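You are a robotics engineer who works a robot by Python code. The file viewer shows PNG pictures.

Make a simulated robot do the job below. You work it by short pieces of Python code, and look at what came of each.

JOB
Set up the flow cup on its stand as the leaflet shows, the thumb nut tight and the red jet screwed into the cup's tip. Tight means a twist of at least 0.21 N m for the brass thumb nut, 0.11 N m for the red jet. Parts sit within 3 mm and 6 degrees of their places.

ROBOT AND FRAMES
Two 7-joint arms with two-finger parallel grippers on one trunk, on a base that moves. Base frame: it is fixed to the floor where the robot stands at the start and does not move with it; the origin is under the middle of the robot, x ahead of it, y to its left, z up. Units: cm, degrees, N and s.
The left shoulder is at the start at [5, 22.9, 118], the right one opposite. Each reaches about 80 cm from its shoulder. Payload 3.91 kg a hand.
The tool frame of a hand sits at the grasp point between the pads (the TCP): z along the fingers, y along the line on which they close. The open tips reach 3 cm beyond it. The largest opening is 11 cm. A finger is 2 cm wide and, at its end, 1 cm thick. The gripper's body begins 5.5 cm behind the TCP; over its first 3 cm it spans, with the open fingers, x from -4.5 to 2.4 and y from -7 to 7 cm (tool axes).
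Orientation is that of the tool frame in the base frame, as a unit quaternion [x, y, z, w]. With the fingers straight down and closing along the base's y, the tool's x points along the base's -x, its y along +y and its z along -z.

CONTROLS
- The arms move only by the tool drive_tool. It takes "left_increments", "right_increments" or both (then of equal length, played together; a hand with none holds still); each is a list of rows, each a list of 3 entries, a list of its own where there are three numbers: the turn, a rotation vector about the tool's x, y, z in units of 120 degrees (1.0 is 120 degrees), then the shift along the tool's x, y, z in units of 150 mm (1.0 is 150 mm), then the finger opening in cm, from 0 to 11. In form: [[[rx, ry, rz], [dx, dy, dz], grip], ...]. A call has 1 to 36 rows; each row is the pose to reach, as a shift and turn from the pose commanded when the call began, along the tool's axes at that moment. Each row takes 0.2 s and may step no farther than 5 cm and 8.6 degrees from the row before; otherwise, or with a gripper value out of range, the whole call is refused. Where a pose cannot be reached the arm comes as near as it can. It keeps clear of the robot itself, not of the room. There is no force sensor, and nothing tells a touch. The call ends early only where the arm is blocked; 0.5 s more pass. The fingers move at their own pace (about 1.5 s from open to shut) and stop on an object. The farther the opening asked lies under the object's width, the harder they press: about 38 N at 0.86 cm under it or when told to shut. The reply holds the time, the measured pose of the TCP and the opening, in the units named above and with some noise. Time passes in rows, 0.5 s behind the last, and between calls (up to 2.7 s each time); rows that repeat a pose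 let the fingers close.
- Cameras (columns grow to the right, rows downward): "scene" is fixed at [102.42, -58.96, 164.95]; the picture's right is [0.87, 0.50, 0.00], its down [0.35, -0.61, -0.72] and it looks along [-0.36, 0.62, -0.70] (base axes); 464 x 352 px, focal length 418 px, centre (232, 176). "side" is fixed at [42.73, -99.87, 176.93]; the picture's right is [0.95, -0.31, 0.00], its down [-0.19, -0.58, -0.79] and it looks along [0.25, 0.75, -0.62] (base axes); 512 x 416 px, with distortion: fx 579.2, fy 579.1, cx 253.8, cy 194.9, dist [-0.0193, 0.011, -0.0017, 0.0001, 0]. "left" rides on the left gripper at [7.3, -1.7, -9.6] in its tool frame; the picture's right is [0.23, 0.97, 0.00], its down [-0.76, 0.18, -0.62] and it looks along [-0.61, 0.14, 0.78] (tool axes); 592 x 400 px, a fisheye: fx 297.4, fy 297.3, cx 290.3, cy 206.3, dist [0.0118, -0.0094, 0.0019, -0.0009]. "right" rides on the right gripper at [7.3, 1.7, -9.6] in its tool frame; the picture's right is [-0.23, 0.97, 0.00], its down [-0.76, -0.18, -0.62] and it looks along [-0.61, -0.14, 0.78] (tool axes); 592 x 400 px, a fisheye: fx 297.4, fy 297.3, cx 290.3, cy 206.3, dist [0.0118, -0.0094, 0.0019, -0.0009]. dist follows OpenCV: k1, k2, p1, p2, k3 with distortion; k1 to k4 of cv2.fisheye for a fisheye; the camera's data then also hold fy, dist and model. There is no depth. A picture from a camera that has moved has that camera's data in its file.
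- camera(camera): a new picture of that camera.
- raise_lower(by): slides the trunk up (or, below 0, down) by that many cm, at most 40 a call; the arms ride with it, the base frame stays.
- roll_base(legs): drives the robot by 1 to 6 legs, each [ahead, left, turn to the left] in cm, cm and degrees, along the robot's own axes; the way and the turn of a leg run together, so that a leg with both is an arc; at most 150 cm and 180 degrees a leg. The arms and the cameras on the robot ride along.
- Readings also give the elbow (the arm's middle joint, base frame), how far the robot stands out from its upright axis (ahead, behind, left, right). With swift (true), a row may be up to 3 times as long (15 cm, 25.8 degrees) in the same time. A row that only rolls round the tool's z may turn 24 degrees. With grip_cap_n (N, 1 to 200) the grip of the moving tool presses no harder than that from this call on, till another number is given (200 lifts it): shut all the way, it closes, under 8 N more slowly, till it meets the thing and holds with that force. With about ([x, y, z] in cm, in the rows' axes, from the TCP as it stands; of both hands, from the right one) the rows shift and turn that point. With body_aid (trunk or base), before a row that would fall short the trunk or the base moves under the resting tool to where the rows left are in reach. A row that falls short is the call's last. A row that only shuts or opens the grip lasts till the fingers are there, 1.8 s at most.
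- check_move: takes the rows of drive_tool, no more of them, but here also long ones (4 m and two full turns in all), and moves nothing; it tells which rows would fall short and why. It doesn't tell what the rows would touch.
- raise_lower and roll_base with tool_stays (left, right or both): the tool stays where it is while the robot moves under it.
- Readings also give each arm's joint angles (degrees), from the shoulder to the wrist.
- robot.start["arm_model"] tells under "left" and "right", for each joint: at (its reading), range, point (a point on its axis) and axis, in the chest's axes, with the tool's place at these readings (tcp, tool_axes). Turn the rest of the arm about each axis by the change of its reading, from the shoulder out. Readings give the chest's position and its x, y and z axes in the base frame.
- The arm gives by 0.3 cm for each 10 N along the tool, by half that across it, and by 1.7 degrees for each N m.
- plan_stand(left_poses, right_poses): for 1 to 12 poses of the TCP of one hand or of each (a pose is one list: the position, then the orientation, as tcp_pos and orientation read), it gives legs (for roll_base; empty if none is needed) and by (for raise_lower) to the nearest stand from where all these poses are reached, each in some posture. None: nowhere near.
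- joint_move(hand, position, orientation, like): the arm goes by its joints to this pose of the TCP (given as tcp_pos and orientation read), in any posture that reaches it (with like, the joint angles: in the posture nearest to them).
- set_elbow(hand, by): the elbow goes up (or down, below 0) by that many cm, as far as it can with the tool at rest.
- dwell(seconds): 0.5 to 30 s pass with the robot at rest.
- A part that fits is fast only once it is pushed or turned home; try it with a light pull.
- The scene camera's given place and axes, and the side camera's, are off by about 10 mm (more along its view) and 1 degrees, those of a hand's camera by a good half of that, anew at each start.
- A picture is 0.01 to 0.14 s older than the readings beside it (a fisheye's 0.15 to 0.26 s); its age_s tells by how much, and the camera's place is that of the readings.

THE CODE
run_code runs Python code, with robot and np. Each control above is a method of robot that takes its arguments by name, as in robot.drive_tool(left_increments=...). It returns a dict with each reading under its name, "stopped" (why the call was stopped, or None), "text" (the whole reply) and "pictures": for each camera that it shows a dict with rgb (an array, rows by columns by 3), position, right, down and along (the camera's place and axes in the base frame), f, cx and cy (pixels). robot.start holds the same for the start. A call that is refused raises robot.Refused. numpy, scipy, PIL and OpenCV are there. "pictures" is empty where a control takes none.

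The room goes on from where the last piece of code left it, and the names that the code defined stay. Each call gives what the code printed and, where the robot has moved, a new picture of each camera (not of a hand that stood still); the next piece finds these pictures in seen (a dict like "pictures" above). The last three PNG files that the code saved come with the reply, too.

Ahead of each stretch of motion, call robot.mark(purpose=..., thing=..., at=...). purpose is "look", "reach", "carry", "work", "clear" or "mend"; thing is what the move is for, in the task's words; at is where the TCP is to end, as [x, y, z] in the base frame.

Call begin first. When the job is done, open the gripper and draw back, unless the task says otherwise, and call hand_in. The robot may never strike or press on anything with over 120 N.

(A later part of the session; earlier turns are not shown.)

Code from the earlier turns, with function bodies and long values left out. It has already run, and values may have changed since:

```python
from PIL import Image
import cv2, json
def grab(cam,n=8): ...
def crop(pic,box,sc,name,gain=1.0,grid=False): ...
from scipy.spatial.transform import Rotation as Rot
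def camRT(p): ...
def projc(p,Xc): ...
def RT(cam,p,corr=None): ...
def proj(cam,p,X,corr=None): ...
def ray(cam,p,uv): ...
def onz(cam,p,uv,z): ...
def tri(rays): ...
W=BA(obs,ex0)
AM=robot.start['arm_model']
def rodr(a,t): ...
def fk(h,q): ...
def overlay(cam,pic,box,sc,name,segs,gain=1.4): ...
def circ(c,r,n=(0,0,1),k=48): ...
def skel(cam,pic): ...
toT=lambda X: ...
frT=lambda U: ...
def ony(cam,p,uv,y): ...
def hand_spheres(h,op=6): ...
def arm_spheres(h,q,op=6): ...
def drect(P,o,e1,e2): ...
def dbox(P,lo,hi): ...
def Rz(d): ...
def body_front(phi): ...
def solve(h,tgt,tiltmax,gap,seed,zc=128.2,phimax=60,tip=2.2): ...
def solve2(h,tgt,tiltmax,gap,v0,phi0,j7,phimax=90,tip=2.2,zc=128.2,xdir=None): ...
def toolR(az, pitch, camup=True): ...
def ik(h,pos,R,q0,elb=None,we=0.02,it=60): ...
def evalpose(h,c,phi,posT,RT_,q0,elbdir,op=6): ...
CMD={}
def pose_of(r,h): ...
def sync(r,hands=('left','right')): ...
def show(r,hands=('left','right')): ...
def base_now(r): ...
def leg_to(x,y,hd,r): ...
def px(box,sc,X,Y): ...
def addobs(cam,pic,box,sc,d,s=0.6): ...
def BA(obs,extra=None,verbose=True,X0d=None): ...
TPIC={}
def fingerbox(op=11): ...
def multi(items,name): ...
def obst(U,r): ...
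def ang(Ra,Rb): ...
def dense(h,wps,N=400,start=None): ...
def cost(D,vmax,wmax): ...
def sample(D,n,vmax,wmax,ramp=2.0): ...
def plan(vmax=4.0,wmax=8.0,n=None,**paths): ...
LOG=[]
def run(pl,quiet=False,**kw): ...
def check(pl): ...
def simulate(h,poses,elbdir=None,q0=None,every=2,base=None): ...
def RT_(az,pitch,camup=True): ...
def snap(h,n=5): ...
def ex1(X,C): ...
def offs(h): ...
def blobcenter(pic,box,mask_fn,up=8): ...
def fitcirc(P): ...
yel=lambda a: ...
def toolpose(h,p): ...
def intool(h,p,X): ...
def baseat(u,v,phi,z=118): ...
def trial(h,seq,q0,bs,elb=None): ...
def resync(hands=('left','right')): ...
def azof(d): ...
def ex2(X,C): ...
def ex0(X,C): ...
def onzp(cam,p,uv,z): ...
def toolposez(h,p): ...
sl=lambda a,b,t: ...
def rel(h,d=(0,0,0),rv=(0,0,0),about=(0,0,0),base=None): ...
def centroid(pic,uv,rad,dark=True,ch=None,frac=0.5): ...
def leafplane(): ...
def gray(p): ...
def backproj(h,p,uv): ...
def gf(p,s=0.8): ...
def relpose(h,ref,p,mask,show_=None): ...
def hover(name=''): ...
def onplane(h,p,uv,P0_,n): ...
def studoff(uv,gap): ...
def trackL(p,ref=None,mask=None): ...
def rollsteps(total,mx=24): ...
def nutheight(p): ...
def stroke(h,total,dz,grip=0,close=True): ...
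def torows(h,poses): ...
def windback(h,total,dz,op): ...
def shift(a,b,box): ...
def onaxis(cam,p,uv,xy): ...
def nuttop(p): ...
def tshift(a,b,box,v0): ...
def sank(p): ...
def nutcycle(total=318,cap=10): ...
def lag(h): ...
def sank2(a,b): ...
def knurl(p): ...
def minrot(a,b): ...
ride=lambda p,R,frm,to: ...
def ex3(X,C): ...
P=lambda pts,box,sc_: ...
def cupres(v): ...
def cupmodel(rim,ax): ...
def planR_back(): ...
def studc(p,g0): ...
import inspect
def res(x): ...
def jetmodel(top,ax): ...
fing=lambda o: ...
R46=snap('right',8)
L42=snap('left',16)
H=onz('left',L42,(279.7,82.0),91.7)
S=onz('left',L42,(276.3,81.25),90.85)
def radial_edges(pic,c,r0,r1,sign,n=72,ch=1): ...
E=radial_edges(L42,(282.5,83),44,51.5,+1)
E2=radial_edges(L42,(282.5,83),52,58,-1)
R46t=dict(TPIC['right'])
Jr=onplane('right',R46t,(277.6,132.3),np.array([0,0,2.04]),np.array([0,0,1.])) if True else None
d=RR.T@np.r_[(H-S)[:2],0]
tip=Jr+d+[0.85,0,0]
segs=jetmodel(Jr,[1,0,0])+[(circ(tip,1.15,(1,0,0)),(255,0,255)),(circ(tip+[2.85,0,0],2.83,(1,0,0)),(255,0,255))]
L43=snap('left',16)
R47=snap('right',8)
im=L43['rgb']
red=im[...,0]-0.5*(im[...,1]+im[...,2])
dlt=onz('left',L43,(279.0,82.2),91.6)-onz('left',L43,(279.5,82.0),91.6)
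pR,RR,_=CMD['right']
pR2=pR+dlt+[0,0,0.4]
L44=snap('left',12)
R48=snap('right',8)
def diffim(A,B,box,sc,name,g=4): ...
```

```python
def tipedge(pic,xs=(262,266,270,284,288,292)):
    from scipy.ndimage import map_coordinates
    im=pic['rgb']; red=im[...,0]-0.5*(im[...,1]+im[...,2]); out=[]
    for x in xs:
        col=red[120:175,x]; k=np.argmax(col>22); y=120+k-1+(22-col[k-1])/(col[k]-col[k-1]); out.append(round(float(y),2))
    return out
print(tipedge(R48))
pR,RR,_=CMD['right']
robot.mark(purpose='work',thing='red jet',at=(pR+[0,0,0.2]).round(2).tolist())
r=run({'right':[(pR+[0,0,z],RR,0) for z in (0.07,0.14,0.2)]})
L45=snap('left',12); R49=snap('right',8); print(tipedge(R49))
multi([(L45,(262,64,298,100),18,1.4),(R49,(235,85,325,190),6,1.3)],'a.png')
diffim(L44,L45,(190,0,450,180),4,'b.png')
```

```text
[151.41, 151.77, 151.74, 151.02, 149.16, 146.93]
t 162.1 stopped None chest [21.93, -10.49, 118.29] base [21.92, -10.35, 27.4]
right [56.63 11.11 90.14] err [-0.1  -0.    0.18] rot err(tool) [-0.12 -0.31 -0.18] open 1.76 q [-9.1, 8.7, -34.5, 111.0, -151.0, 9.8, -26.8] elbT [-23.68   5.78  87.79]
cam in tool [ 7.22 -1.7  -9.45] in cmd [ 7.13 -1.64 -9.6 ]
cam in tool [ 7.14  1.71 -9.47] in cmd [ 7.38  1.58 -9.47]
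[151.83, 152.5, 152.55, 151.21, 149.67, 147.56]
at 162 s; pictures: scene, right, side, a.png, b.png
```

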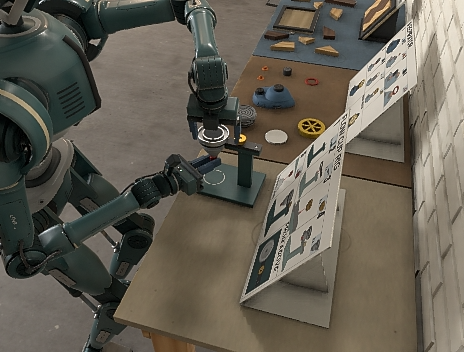

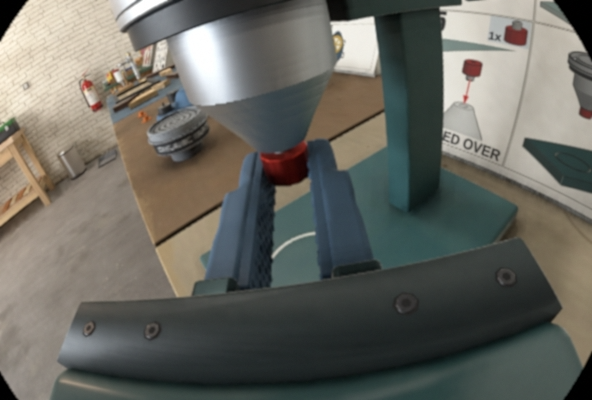

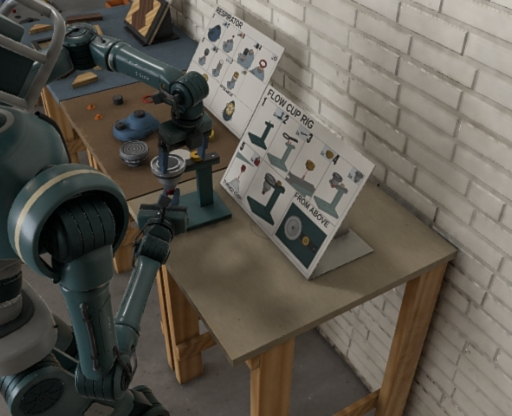

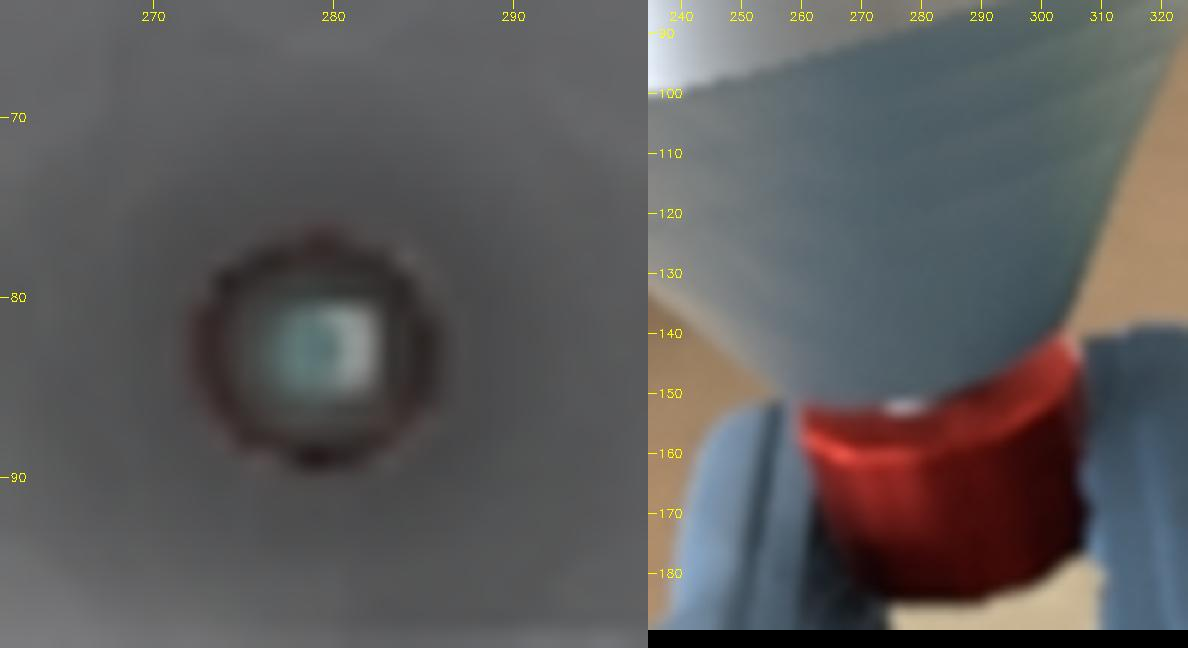

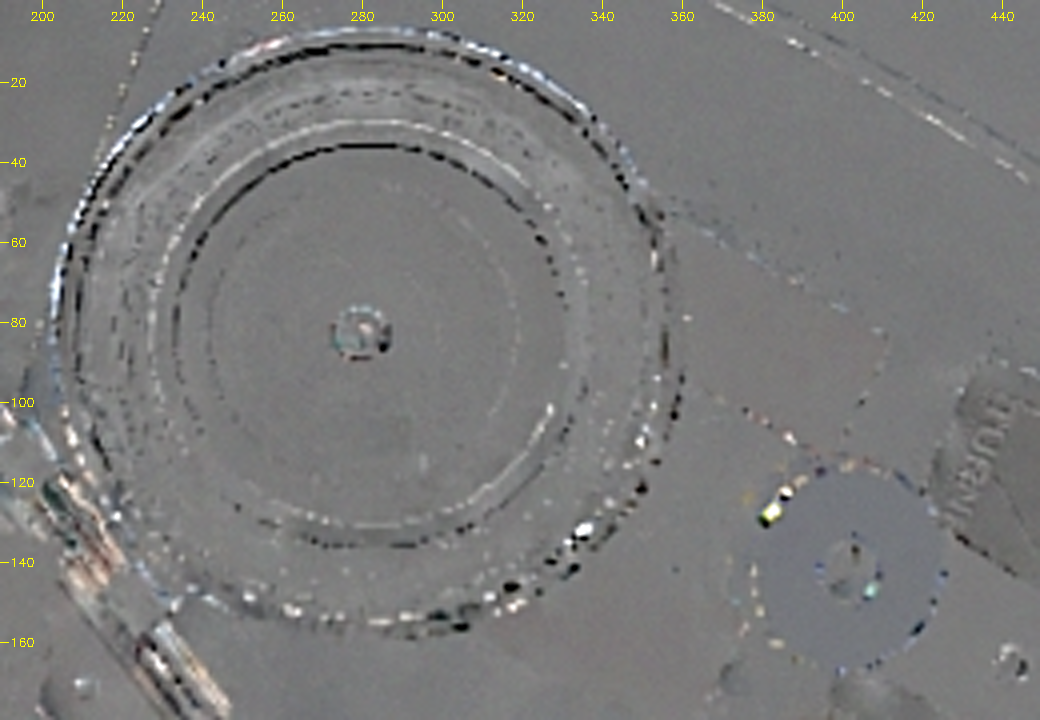

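```python
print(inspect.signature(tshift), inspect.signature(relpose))
def shift(A,B,box):
    x0,y0,x1,y1=box
    a=A['rgb'].mean(2).astype(np.float32); b=B['rgb'].mean(2).astype(np.float32)
    M=np.array([[1,0,x0],[0,1,y0]],np.float32)
    res=cv2.matchTemplate(b[max(0,y0-15):y1+15,max(0,x0-15):x1+15],a[y0:y1,x0:x1],cv2.TM_CCOEFF_NORMED); k=np.unravel_index(res.argmax(),res.shape)
    M[0,2]=max(0,x0-15)+k[1]; M[1,2]=max(0,y0-15)+k[0]
    cc,M=cv2.findTransformECC(a[y0:y1,x0:x1],b,M,cv2.MOTION_TRANSLATION,(3,100,1e-6),None,1)
    return np.round([M[0,2]-x0,M[1,2]-y0],2),round(cc,3)
for nm,box in dict(postfoot=(385,180,445,220),resp=(145,108,212,165),ring=(122,20,175,55),cone=(185,85,235,125),far=(70,70,110,115),leaf=(445,125,510,170),plate=(365,5,410,35)).items():
    print(nm,shift(R47,R48,box),shift(R48,R49,box))
multi([(R48,(100,0,400,190),2,1.3),(R49,(100,0,400,190),2,1.3)],'a.png')
diffim(R48,R49,(100,0,460,230),3,'b.png',3)
```

```text
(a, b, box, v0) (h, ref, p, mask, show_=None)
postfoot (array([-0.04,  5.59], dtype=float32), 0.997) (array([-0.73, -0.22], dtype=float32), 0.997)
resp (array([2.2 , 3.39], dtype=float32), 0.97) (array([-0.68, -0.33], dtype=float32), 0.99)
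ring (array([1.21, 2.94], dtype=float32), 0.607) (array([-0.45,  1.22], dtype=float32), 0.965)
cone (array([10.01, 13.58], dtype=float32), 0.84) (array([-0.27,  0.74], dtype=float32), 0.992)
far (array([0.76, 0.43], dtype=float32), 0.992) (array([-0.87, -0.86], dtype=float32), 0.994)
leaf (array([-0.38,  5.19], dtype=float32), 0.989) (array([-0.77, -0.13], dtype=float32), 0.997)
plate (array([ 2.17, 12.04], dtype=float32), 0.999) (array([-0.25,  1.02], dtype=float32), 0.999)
at 162 s; pictures: a.png, b.png
```

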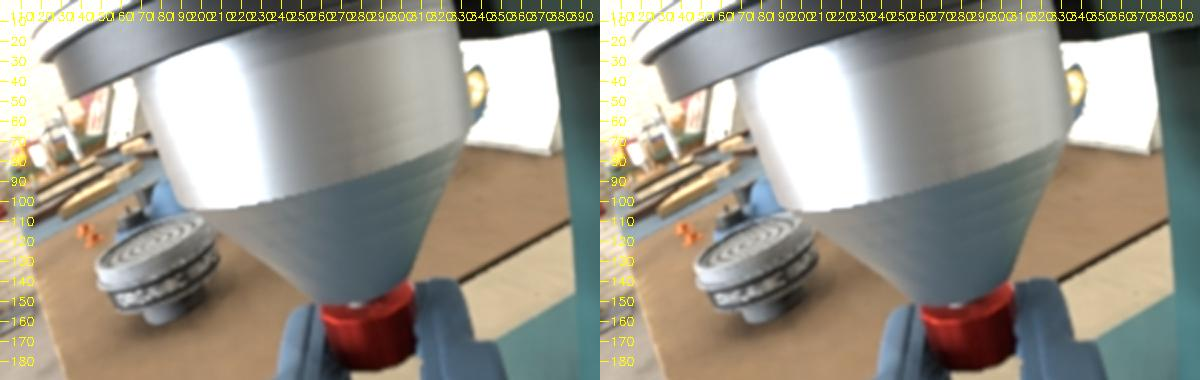

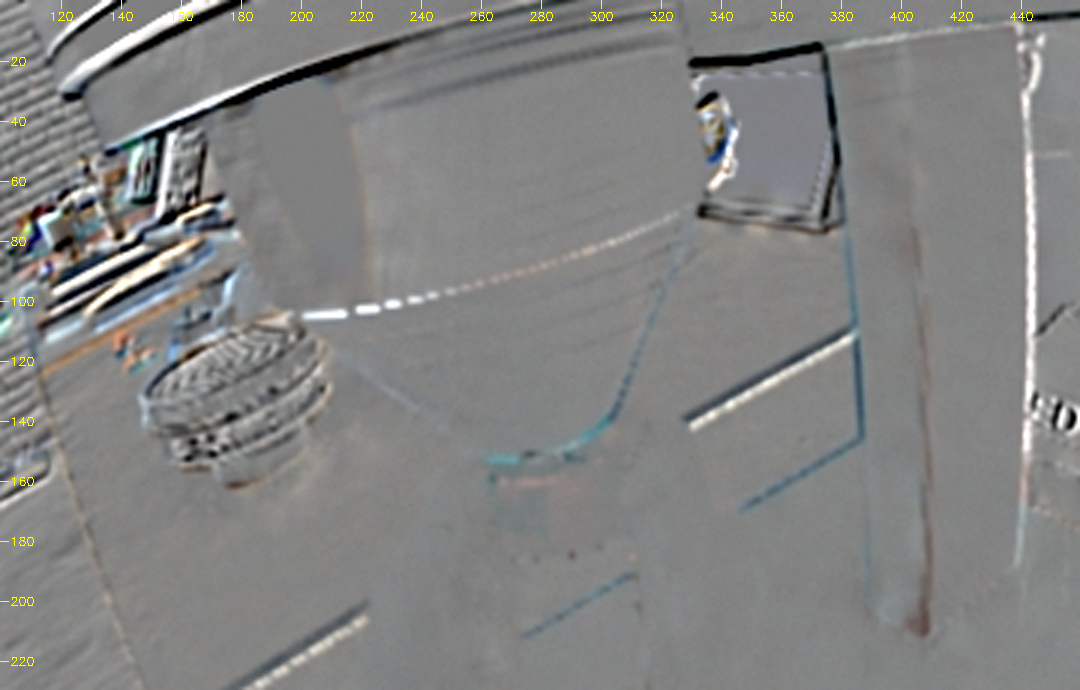

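```python
prev=None
for t,dct in LOG:
    (p,R),(pc,Rc_,g)=dct['left']
    if abs(pc[0]-64.4)<0.6 and abs(pc[1]-14.26)<0.7:
        az=np.degrees(np.arctan2(Rc_[1,0],Rc_[0,0]))
        print(t,pc.round(2),round(p[2],2),'az',round(az,1),'g',g,'lag',np.degrees(Rot.from_matrix(Rc_.T@R).as_rotvec()).round(2))
E=radial_edges(L45,(282.5,83),44,51.5,+1); E2=radial_edges(L45,(282.5,83),52,58,-1)
pL,RL,_=CMD['left']
Lt=dict(TPIC['left'])
for e in (E,E2):
    Pts=[]
    for u in e:
        t_,d_=ray('left',Lt,u[:2]); t_=pL+RL@t_; d_=RL@np.ravel(d_); Pts.append(t_+d_*(98.5-t_[2])/d_[2])
    print(fitcirc(np.array(Pts)[:,:2]))
```

```text
56.0 [ 64.48  14.25 101.6 ] 101.73 az 102.6 g 4.8 lag [ 0.02 -0.16  0.13]
60.6 [ 64.48  14.25 101.35] 101.64 az 162.6 g 0 lag [ 0.19 -0.26  0.12]
64.5 [ 64.48  14.25 101.47] 101.69 az 112.6 g 4.4 lag [-0.19 -0.29 -0.05]
69.4 [ 64.48  14.25 101.25] 101.48 az 154.6 g 0 lag [0.03 0.11 0.4 ]
73.3 [ 64.48  14.25 101.36] 101.56 az 112.6 g 4.3 lag [-0.25  0.03 -0.21]
78.1 [ 64.48  14.25 101.14] 101.41 az 154.6 g 0 lag [-0.03 -0.11  0.28]
82.0 [ 64.48  14.25 101.25] 101.43 az 112.6 g 4.3 lag [-0.22 -0.13 -0.05]
86.9 [ 64.48  14.25 101.03] 101.24 az 154.6 g 0 lag [-0.11  0.03  0.06]
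90.8 [ 64.48  14.25 101.15] 101.29 az 112.6 g 4.3 lag [-0.06  0.32 -0.05]
95.6 [ 64.48  14.25 100.93] 101.13 az 154.6 g 0 lag [ 0.   -0.    0.17]
99.5 [ 64.48  14.25 101.05] 101.27 az 112.6 g 4.3 lag [-0.13 -0.19 -0.21]
104.6 [ 64.48  14.25 100.83] 100.97 az 154.6 g 0 lag [ 0.11 -0.03  0.17]
108.5 [ 64.48  14.25 101.03] 101.09 az 112.6 g 4.3 lag [ 0.1  -0.06 -0.21]
109.9 [ 64.42  14.23 100.75] 101.04 az 112.6 g 0 lag [ 0.   -0.   -0.05]
111.0 [ 64.42  14.23 100.75] 101.11 az 102.6 g 0 lag [-0.21 -0.27 -0.61]
112.4 [ 64.42  14.23 100.75] 101.07 az 88.6 g 0 lag [-0.25 -0.24 -0.72]
(array([57.24, 13.07]), np.float64(2.581010978317505))
(array([57.24, 13.08]), np.float64(2.904311768411803))
at 162 s; pictures: none, as the robot has not moved
```

```python
print(AM['left']['range'])
pL,RL,_=CMD['left']
Rg=RT_(98,90); pg=np.array([57.24,13.05,102.6])
pl=plan(left=[(pL+(pg-pL)*np.array([0.7,0.7,0.2]),sl(RL,Rg,0.75),9.0),(pg,Rg,8.8)],vmax=2.0,wmax=5)
simulate('left',pl['left'],every=1)
print(robot.check_move(left_increments=torows('left',pl['left']))['text'][:600])
```

```text
[[-66.0, 170.0], [-23.0, 147.0], [-147.0, 147.0], [2.0, 144.0], [-164.0, 164.0], [-115.0, 115.0], [-172.0, 172.0]]
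0 [ 10.  42. 103.] [101.   7. -97.  88. -83.  99. 163.] 0.0 {'stand': 1.3} [ -4.  64. 124.]
1 [  9.  43. 103.] [100.  10. -96.  91. -83.  97. 163.] 0.0 {'stand': 1.2} [ -4.  65. 124.]
2 [  9.  44. 103.] [100.  14. -94.  95. -83.  94. 163.] 0.0 {'stand': 1.1} [ -5.  68. 123.]
3 [  8.  45. 103.] [ 99.  19. -93.  98. -83.  92. 162.] 0.0 {'stand': 1.0} [ -7.  70. 123.]
4 [  8.  46. 103.] [ 98.  23. -93. 101. -83.  90. 161.] 0.0 {'stand': 0.6} [ -7.  72. 122.]
5 [  8.  46. 103.] [ 97.  24. -93. 102. -83.  89. 161.] 0.0 {'stand': 0.4} [ -8.  72. 122.]
every row is in reach
at 162 s; pictures: scene, side
```

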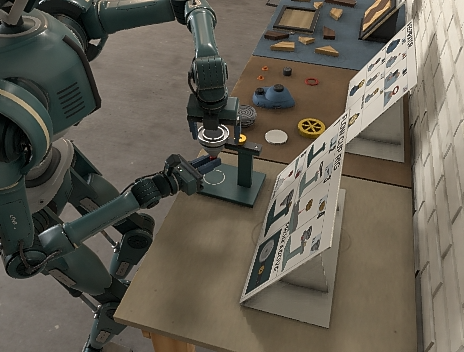

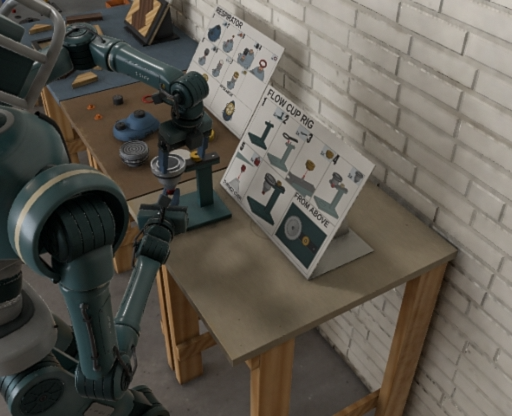

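```python
robot.mark(purpose='reach',thing='flow cup',at=[57.24,13.05,101.0])
r=run(pl)
L46=snap('left',8); R50=snap('right',8); print(tipedge(R50))
crop(L46,(0,0,592,400),2,'a.png',1.2,50)
for nm,box in dict(postfoot=(385,180,445,220),resp=(145,108,212,165),far=(70,70,110,115),leaf=(445,125,510,170),plate=(365,5,410,35)).items():
    print(nm,shift(R49,R50,box))
```

```text
t 163.7 stopped None chest [21.93, -10.48, 118.29] base [21.92, -10.35, 27.4]
left [ 57.3   13.02 102.7 ] err [ 0.06 -0.03  0.1 ] rot err(tool) [-0.25  0.04 -0.31] open 8.8 q [97.3, 24.0, -92.6, 102.4, -83.6, 88.9, 161.6] elbT [ -7.74  72.12 122.06]
cam in tool [ 7.45 -1.61 -9.4 ] in cmd [ 7.38 -1.64 -9.5 ]
cam in tool [ 7.16  1.68 -9.46] in cmd [ 7.39  1.59 -9.47]
[151.85, 152.47, 152.65, 151.31, 149.69, 147.51]
postfoot (array([0.06, 1.9 ], dtype=float32), 0.996)
resp (array([0.69, 1.38], dtype=float32), 0.988)
far (array([0.17, 0.57], dtype=float32), 0.993)
leaf (array([-0.09,  1.84], dtype=float32), 0.991)
plate (array([0.52, 3.76], dtype=float32), 0.999)
at 164 s; pictures: scene, left, side, a.png
```

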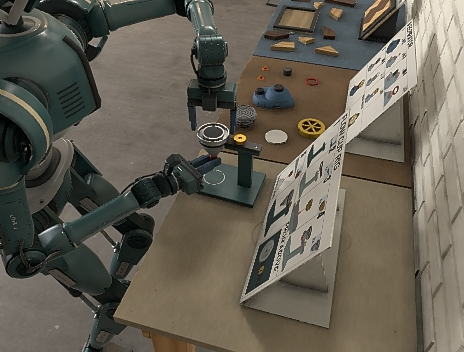

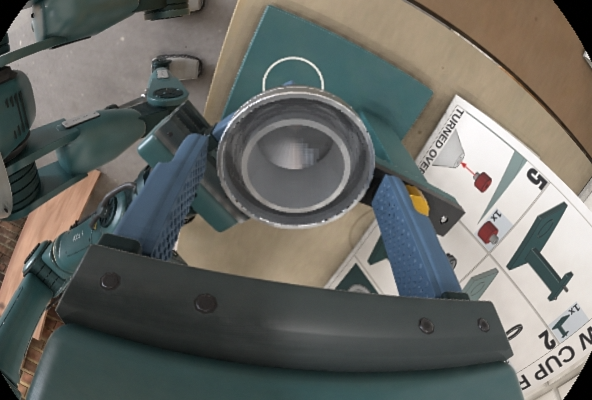

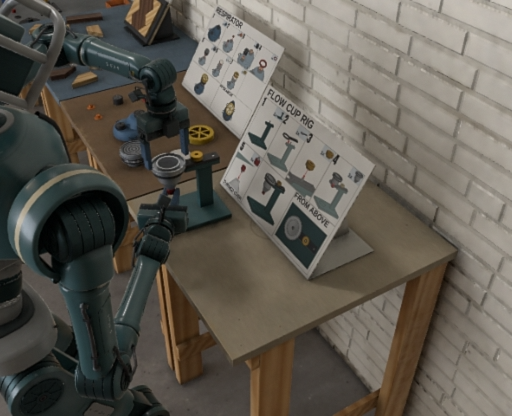

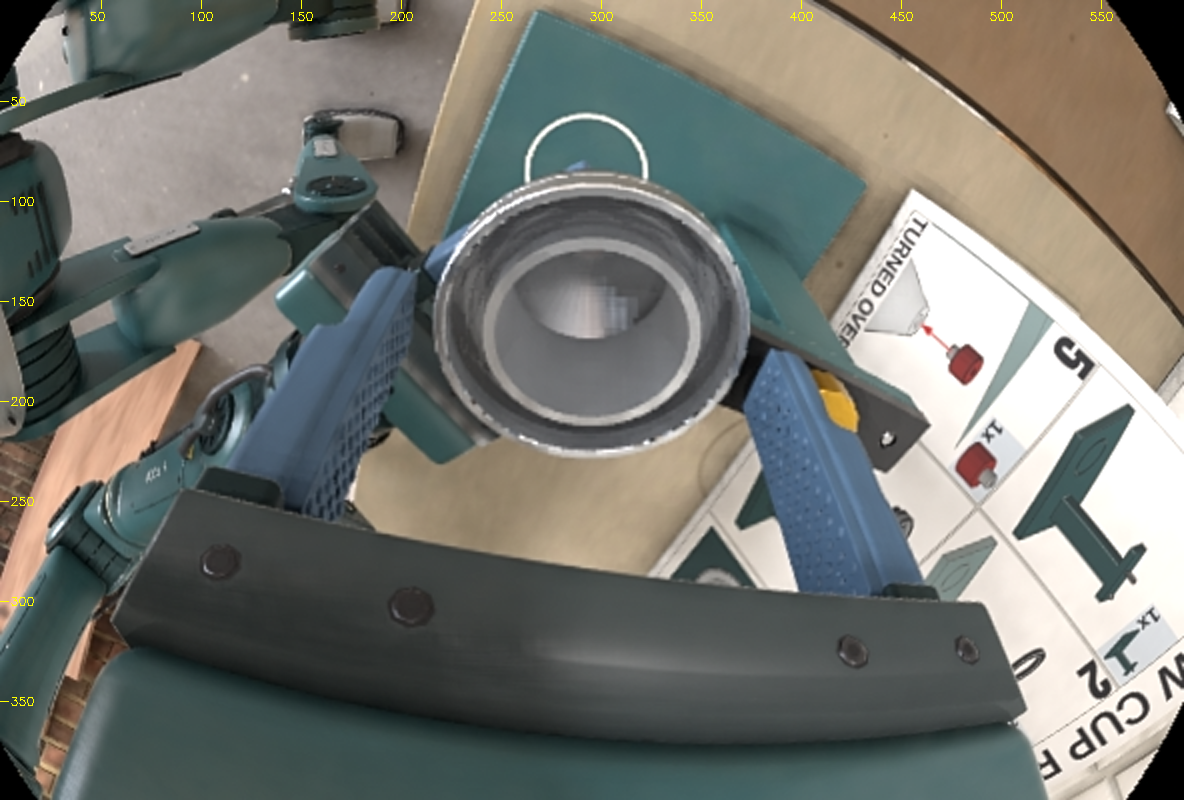

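```python
from scipy.ndimage import map_coordinates
def ring_edges(pic,cen,rad,sign,w=0.14,n=72,ch=1):
    # edges near a circle given in the left tool frame
    im=pic['rgb'][...,ch]; out=[]
    for a in np.linspace(0,2*np.pi,n,endpoint=False):
        rs=np.arange(rad-w,rad+w,0.005); Pt=np.array(cen)+np.outer(rs,[np.cos(a),np.sin(a),0]); uv=proj('left',TPIC['left'],Pt)
        v=map_coordinates(im,[uv[:,1],uv[:,0]],order=3,mode='nearest'); g=sign*np.gradient(v); k=np.argmax(g)
        if 2<k<len(rs)-3 and g[k]>0.5: out.append(uv[k])
    return np.array(out)
L46t=dict(TPIC['left']); L46t['rgb']=L46['rgb']
Ei=ring_edges(L46,(0,0,3.9),2.58,+1,0.22); Eo=ring_edges(L46,(0,0,3.9),2.9,-1,0.22)
print(len(Ei),len(Eo))
for z in (3.5,3.7,3.9,4.1):
    for e in (Ei,Eo):
        Pt=np.array([onz('left',TPIC['left'],u,z) for u in e]); c_,r_=fitcirc(Pt[:,:2]); rs=np.linalg.norm(Pt[:,:2]-c_,axis=1)-r_
        ok=abs(rs)<0.06; c_,r_=fitcirc(Pt[ok,:2])
        zb=102.6-z; r45=(2.581 if e is Ei else 2.904)*(114.5-(zb-0.11))/(114.5-98.5)
        print(z,np.round(c_,3),round(r_,3),'L45 radius',round(r45,3),ok.sum())
overlay('left',L46t,(190,70,410,240),5,'a.png',[(circ((0,0,3.7),2.55),(255,0,0)),(circ((0,0,3.7),2.87),(255,0,0)),(circ((0,0,3.5),4.1),(0,255,0))]+[(np.array([[1,sg*4.4,0],[1,sg*4.4,3],[-1,sg*4.4,3],[-1,sg*4.4,0]]),(0,255,255)) for sg in (-1,1)],1.2)
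```

```text
22 41
3.5 [-0.18  0.07] 2.516 L45 radius 2.502 12
3.5 [ 0.1 -0. ] 2.822 L45 radius 2.815 7
3.7 [-0.3   0.11] 2.554 L45 radius 2.534 12
3.7 [-0.02  0.03] 2.866 L45 radius 2.851 7
3.9 [-0.41  0.14] 2.593 L45 radius 2.566 12
3.9 [-0.13  0.06] 2.909 L45 radius 2.888 7
4.1 [-0.53  0.17] 2.632 L45 radius 2.599 12
4.1 [-0.25  0.09] 2.952 L45 radius 2.924 7
at 164 s; pictures: a.png
```

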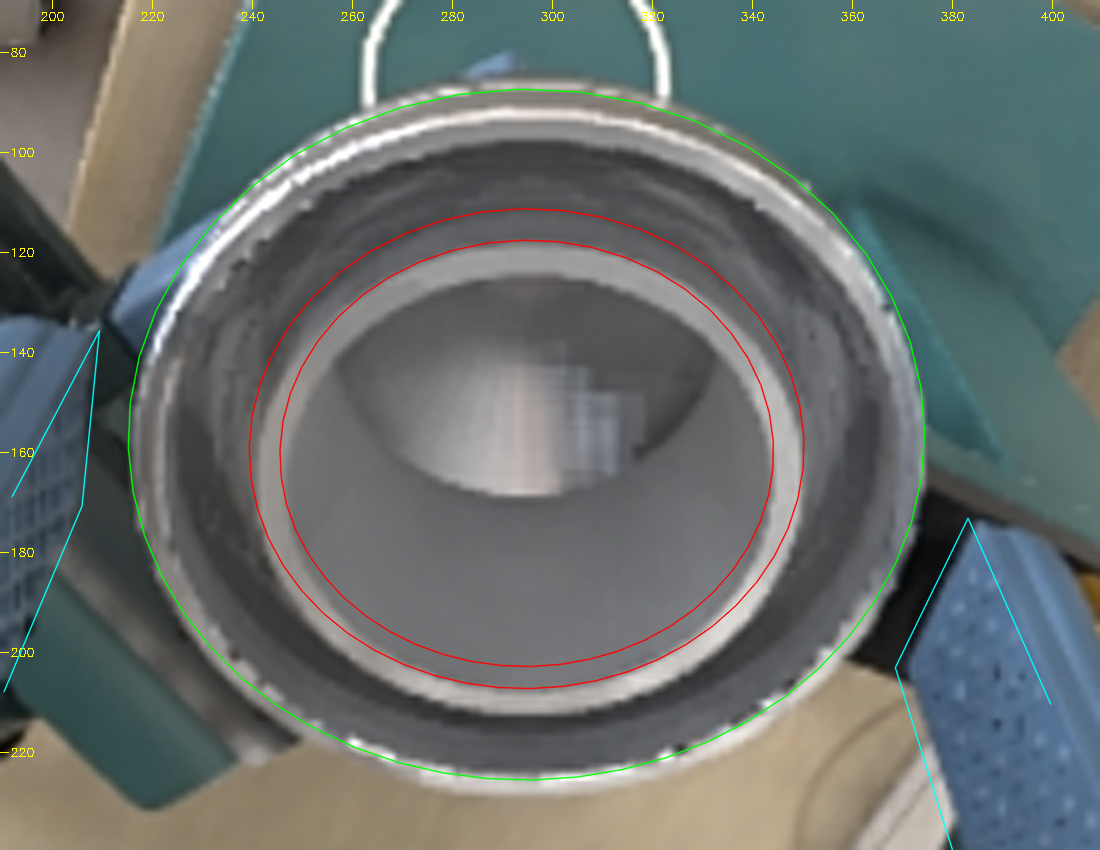

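```python
print({k:np.round(v,2).tolist() for k,v in W.items()})
segs=[([v],(255,0,0)) for k,v in W.items()]
for nm,pic in (('a.png',L45),('b.png',L46)):
    crop(pic,(200,0,592,400),3,nm,1.2,20); im=np.array(Image.open(nm))
    for k,v in W.items():
        try:
            uv=proj('left',pic,np.array([v],float))[0]
        except Exception as e: continue
        if 200<uv[0]<592 and 0<uv[1]<400:
            c_=tuple(int(a) for a in (uv-[200,0]+0.5)*3); cv2.circle(im,c_,2,(255,0,0),-1); cv2.putText(im,k,(c_[0]+4,c_[1]),0,0.45,(255,0,255),1)
    Image.fromarray(im).save(nm)
```

```text
{'bFL': [51.0, 18.26, 83.13], 'bFR': [69.35, 21.51, 83.06], 'bNL': [53.12, 5.69, 83.19], 'bNR': [71.52, 8.85, 83.15], 'circ': [57.28, 12.92, 83.15], 'cup': [106.71, -9.05, 88.98], 'h1': [66.38, -19.99, 82.56], 'h2': [68.66, -23.77, 82.56], 'jet': [66.98, -1.59, 83.8], 'lB': [81.87, -17.55, 82.31], 'lBB': [100.74, -13.14, 82.0], 'lBF': [72.21, 23.18, 82.48], 'lT': [96.79, -13.91, 108.2], 'pin': [68.78, 14.98, 97.4], 'ring': [62.68, -13.84, 82.01], 'stud': [64.43, 14.26, 98.58], 'tFF': [46.69, 23.42, 81.75], 'tNF': [59.92, -32.98, 81.75], 'lBBF': [91.0, 27.82, 82.02], 'nut': [98.09, 18.24, 83.43], 'spA': [64.03, -23.61, 81.76], 'spB': [71.65, -27.88, 81.77], 'spC': [69.32, 24.3, 81.74], 'h2b': [69.41, 11.47, 100.21], 'h2c': [69.05, 14.92, 99.6], 'spD': [113.09, -6.85, 81.75]}
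at 164 s; pictures: a.png, b.png
```

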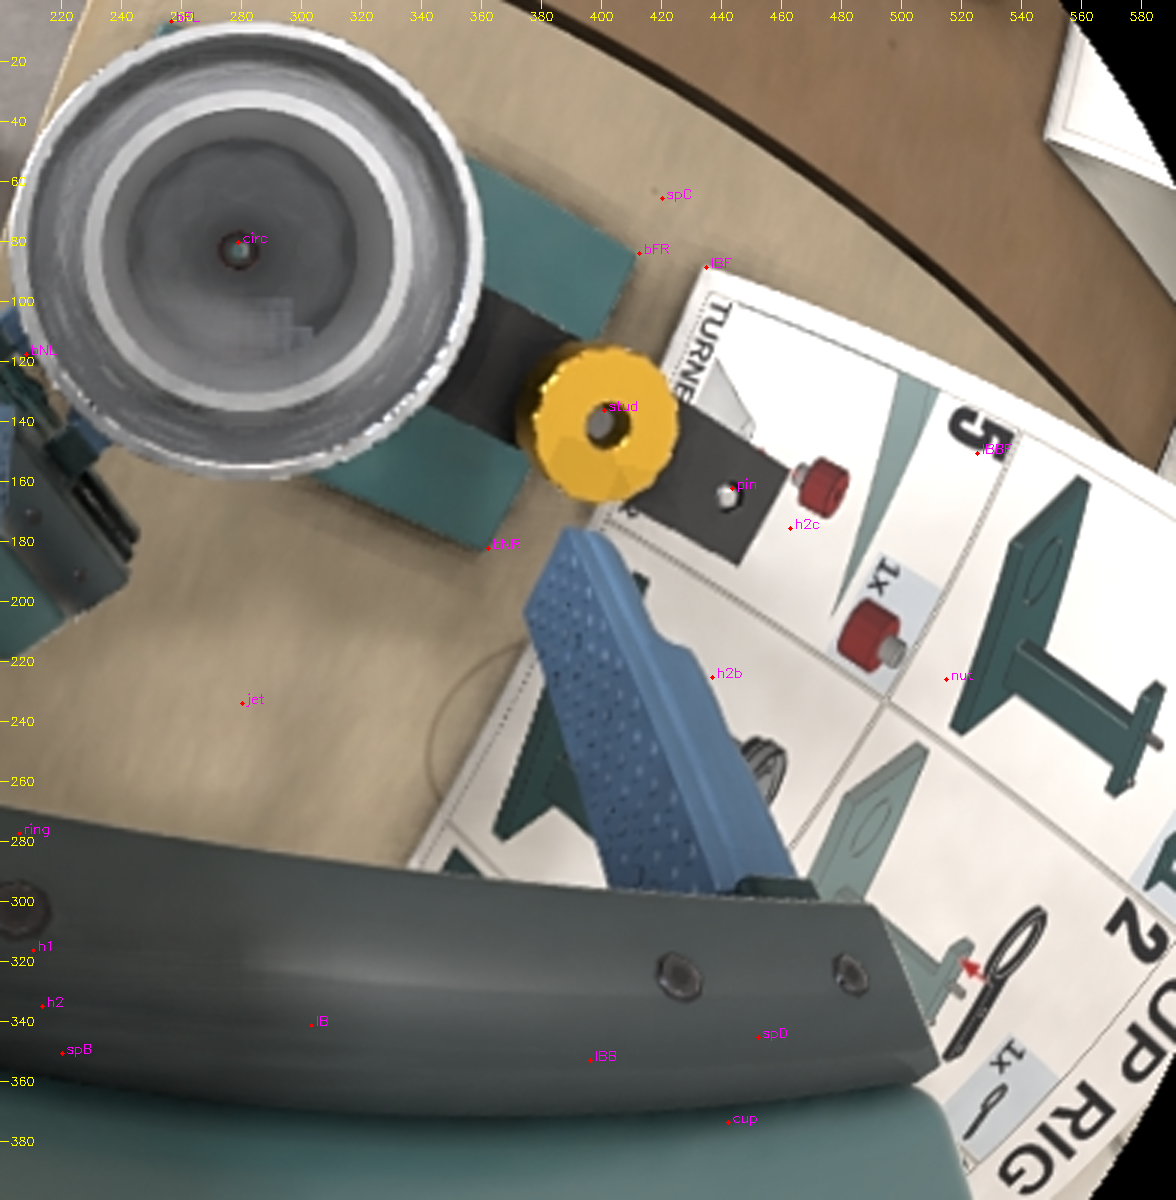

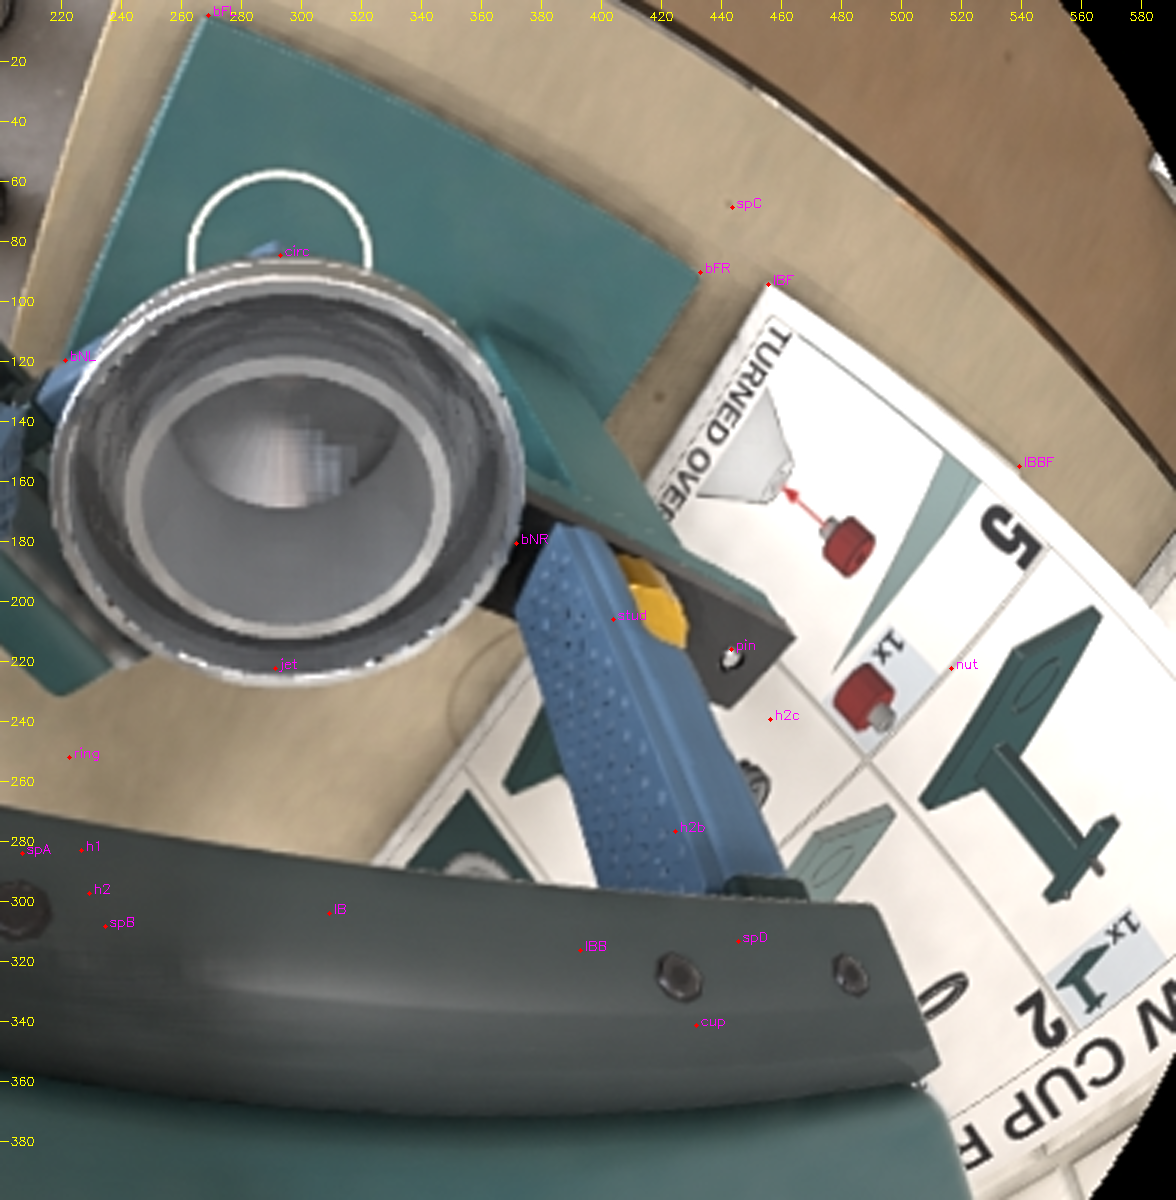

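```python
Ei=ring_edges(L46,(-0.2,0.05,3.45),2.5,+1,0.15); Eo=ring_edges(L46,(-0.2,0.05,3.45),2.82,-1,0.15); print(len(Ei),len(Eo))
E=radial_edges(L45,(282.5,83),44,51.5,+1)[:,:2]; E2=radial_edges(L45,(282.5,83),52,58,-1)[:,:2]
Rc46,t46=camRT(L46); Rt0,t0=camRT(TPIC['left']); Rtool=Rc46@Rt0.T; ptool=t46-Rtool@t0; print('tool',ptool,np.degrees(Rot.from_matrix(CMD['left'][1].T@Rtool).as_rotvec()))
for z in (98.8,99.0,99.2,99.4):
    a=[fitcirc(np.array([onz('left',L45,u,z) for u in e])[:,:2]) for e in (E,E2)]
    b=[fitcirc(np.array([onz('left',L46,u,z) for u in e])[:,:2]) for e in (Ei,Eo)]
    print(z,'L45',[(c.round(3).tolist(),round(r_,3)) for c,r_ in a],'L46',[(c.round(3).tolist(),round(r_,3)) for c,r_ in b],'tool',(Rtool.T@(np.r_[b[0][0],z]-ptool)).round(2))
for nm,u45,u46,z in (('pin',(442.0,164.7),(443.0,218.5),97.4),('bFR',(411.2,85.5),(432.5,92.3),83.15),('spC',(417.8,63.3),(442.0,68.0),81.76),('armc',(463,156),(464.3,211.5),97.45)):
    print(nm,onz('left',L45,u45,z),onz('left',L46,u46,z))
```

```text
72 71
tool [ 57.13  12.99 102.59] [-0.22 -0.05  0.05]
98.8 L45 [([57.205, 12.713], np.float64(2.535)), ([57.212, 12.716], np.float64(2.852))] L46 [([57.417, 12.661], np.float64(2.576)), ([57.42, 12.657], np.float64(2.901))] tool [-0.41  0.14  3.79]
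99.0 L45 [([57.198, 12.711], np.float64(2.503)), ([57.205, 12.714], np.float64(2.816))] L46 [([57.344, 12.761], np.float64(2.537)), ([57.347, 12.757], np.float64(2.857))] tool [-0.29  0.11  3.59]
99.2 L45 [([57.192, 12.709], np.float64(2.47)), ([57.199, 12.712], np.float64(2.78))] L46 [([57.271, 12.861], np.float64(2.498)), ([57.274, 12.856], np.float64(2.813))] tool [-0.17  0.07  3.39]
99.4 L45 [([57.185, 12.707], np.float64(2.438)), ([57.192, 12.71], np.float64(2.744))] L46 [([57.197, 12.961], np.float64(2.459)), ([57.201, 12.956], np.float64(2.77))] tool [-0.05  0.04  3.19]
pin [68.8  14.78 97.4 ] [68.97 14.8  97.4 ]
bFR [69.26 21.21 83.15] [69.42 21.31 83.15]
spC [68.88 24.28 81.76] [69.08 24.2  81.76]
armc [69.77 16.28 97.45] [69.91 16.26 97.45]
at 164 s; pictures: none, as the robot has not moved
```

```python
pL,RL,_=CMD['left']; pg=pL+RL@np.array([-0.25,0.05,0]); pg[2]=101.25
robot.mark(purpose='reach',thing='flow cup',at=pg.round(2).tolist())
rows=[(np.r_[pg[:2],102.35],RL,8.8),(np.r_[pg[:2],101.8],RL,8.8),(np.r_[pg[:2],101.4],RL,8.8),(pg,RL,8.8),(pg,RL,0)]
r=run({'left':rows},grip_cap_n=7)
L47=snap('left',6); R51=snap('right',6); print(tipedge(R51))
BOX=dict(postfoot=(385,180,445,220),resp=(145,108,212,165),far=(70,70,110,115),leaf=(445,125,510,170),plate=(365,8,410,38),cone=(190,90,250,120))
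for nm,box in BOX.items(): print(nm,shift(R50,R51,box))
crop(L47,(120,60,520,320),3,'a.png',1.2,50); crop(R51,(100,0,460,230),3,'b.png',1.3,50)
```

```text
t 166.6 stopped None chest [21.93, -10.49, 118.29] base [21.92, -10.35, 27.4]
left [ 57.35  12.76 101.26] err [-0.02 -0.07  0.01] rot err(tool) [-0.09  0.07 -0.31] open 8.13 q [96.0, 23.4, -93.5, 102.3, -84.9, 87.8, 162.0] elbT [ -7.41  71.75 121.17]
cam in tool [ 7.37 -1.6  -9.74] in cmd [ 7.29 -1.71 -9.76]
cam in tool [ 7.15  1.7  -9.47] in cmd [ 7.39  1.58 -9.47]
[151.9, 152.47, 152.54, 151.29, 149.8, 147.48]
postfoot (array([ 0.02, -0.33], dtype=float32), 0.999)
resp (array([-0.02, -0.08], dtype=float32), 0.997)
far (array([-0.03,  0.05], dtype=float32), 0.997)
leaf (array([ 0.02, -0.28], dtype=float32), 0.995)
plate (array([-0.04, -0.25], dtype=float32), 0.999)
cone (array([ 0.04, -0.09], dtype=float32), 0.999)
at 167 s; pictures: scene, right, left, side, a.png, b.png
```

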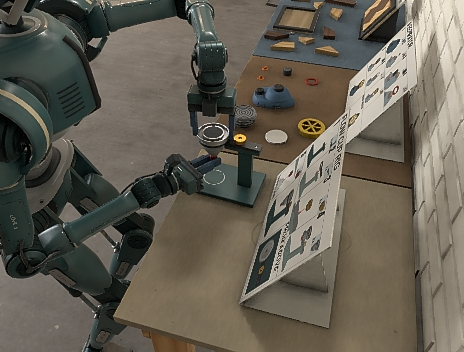

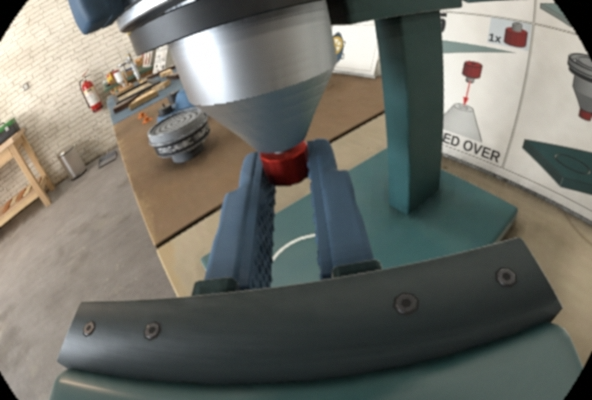

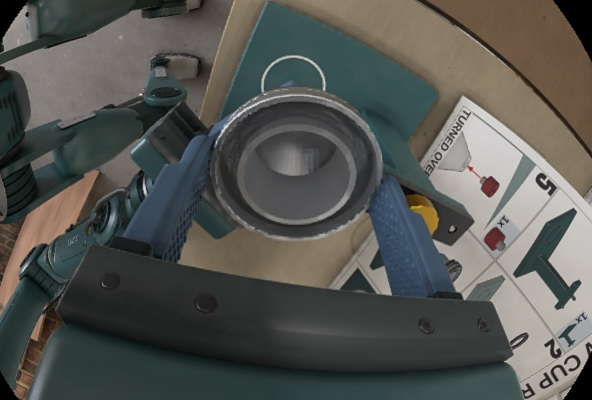

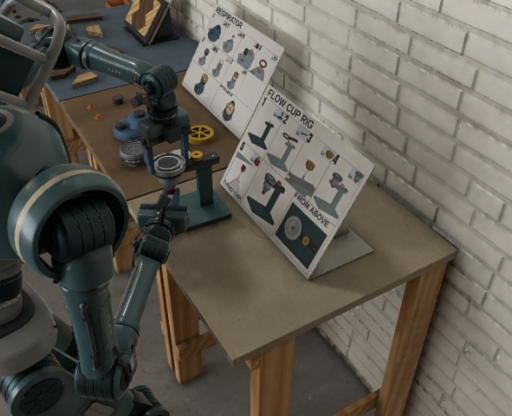

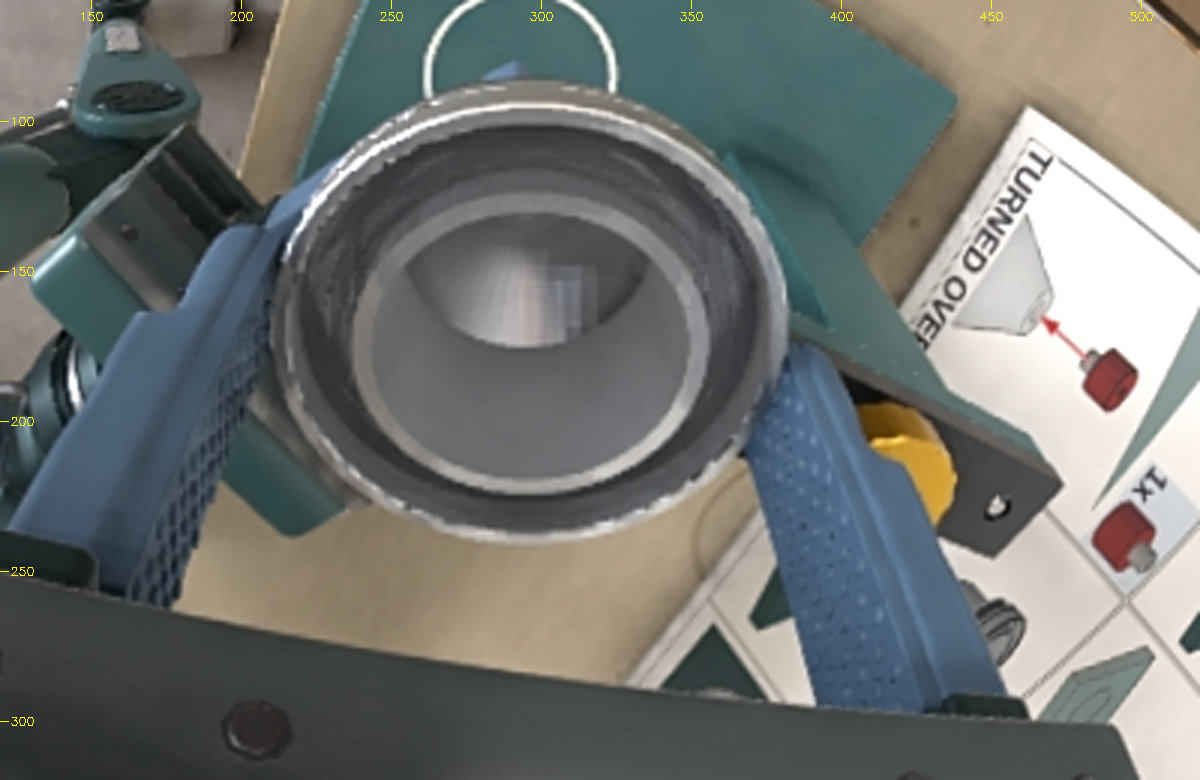

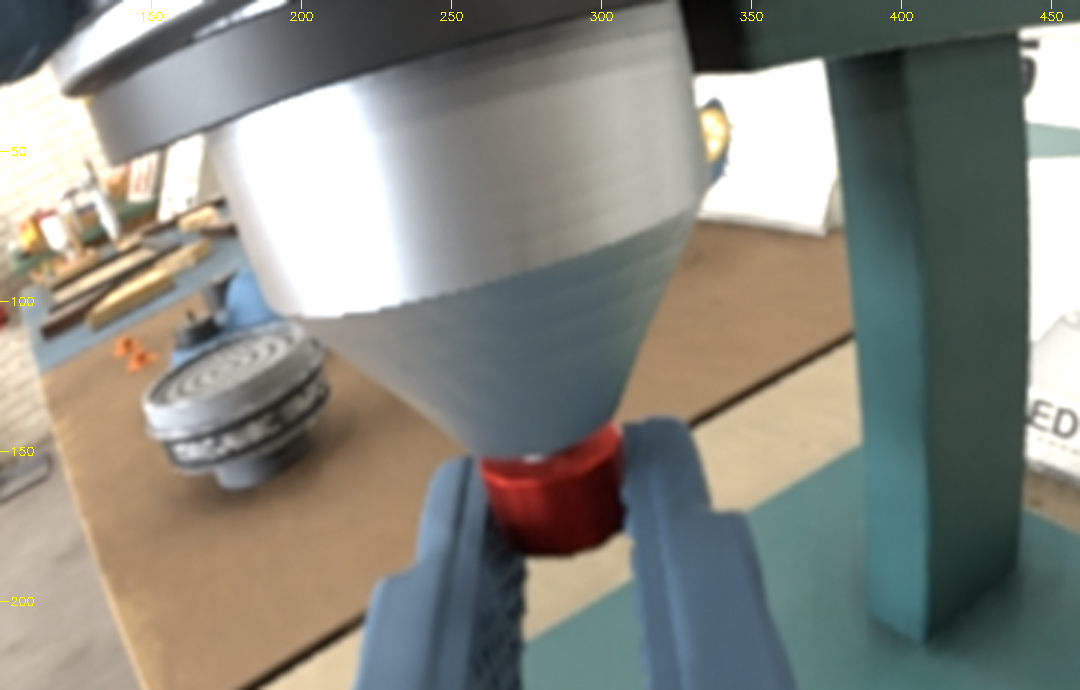

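```python
robot.mark(purpose='work',thing='red jet',at=(CMD['left'][0]-[0,0,0.1]).round(2).tolist())
rows=stroke('left',318,0.1,close=False)
r=run({'left':rows}); print(lag('left'))
L48=snap('left',6); R52=snap('right',6); print(tipedge(R52))
for nm,box in BOX.items(): print(nm,shift(R51,R52,box))
multi([(R51,(235,115,325,190),6,1.3),(R52,(235,115,325,190),6,1.3)],'a.png')
```

```text
t 170.2 stopped None chest [22.07, -10.22, 118.61] base [21.92, -10.34, 27.4]
left [ 57.28  12.63 101.14] err [-0.09 -0.2  -0.01] rot err(tool) [-0.47 -0.    0.17] open 8.13 q [90.9, 23.4, -88.0, 102.5, -89.1, 92.3, -155.7] elbT [ -7.37  71.92 119.1 ]
('z', np.float64(101.14), np.float64(101.23), 'cmd', np.float64(101.15), 'roll lag', np.float64(0.17), np.float64(0.08), 'open', 8.13, 'q', [90.9, 23.4, -88.0, 102.5, -89.1, 92.3, -155.7])
cam in tool [ 7.42 -1.37 -9.61] in cmd [ 7.42 -1.65 -9.59]
cam in tool [ 7.22  1.71 -9.69] in cmd [ 7.38  1.55 -9.67]
[154.02, 154.63, 154.83, 152.72, 151.64, 149.92]
postfoot (array([0.64, 0.66], dtype=float32), 0.998)
resp (array([0.16, 0.5 ], dtype=float32), 0.988)
far (array([0.07, 0.44], dtype=float32), 0.995)
leaf (array([0.4 , 0.36], dtype=float32), 0.996)
plate (array([0.74, 0.16], dtype=float32), 0.999)
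cone (array([0.95, 2.57], dtype=float32), 0.988)
at 170 s; pictures: scene, right, left, side, a.png
```

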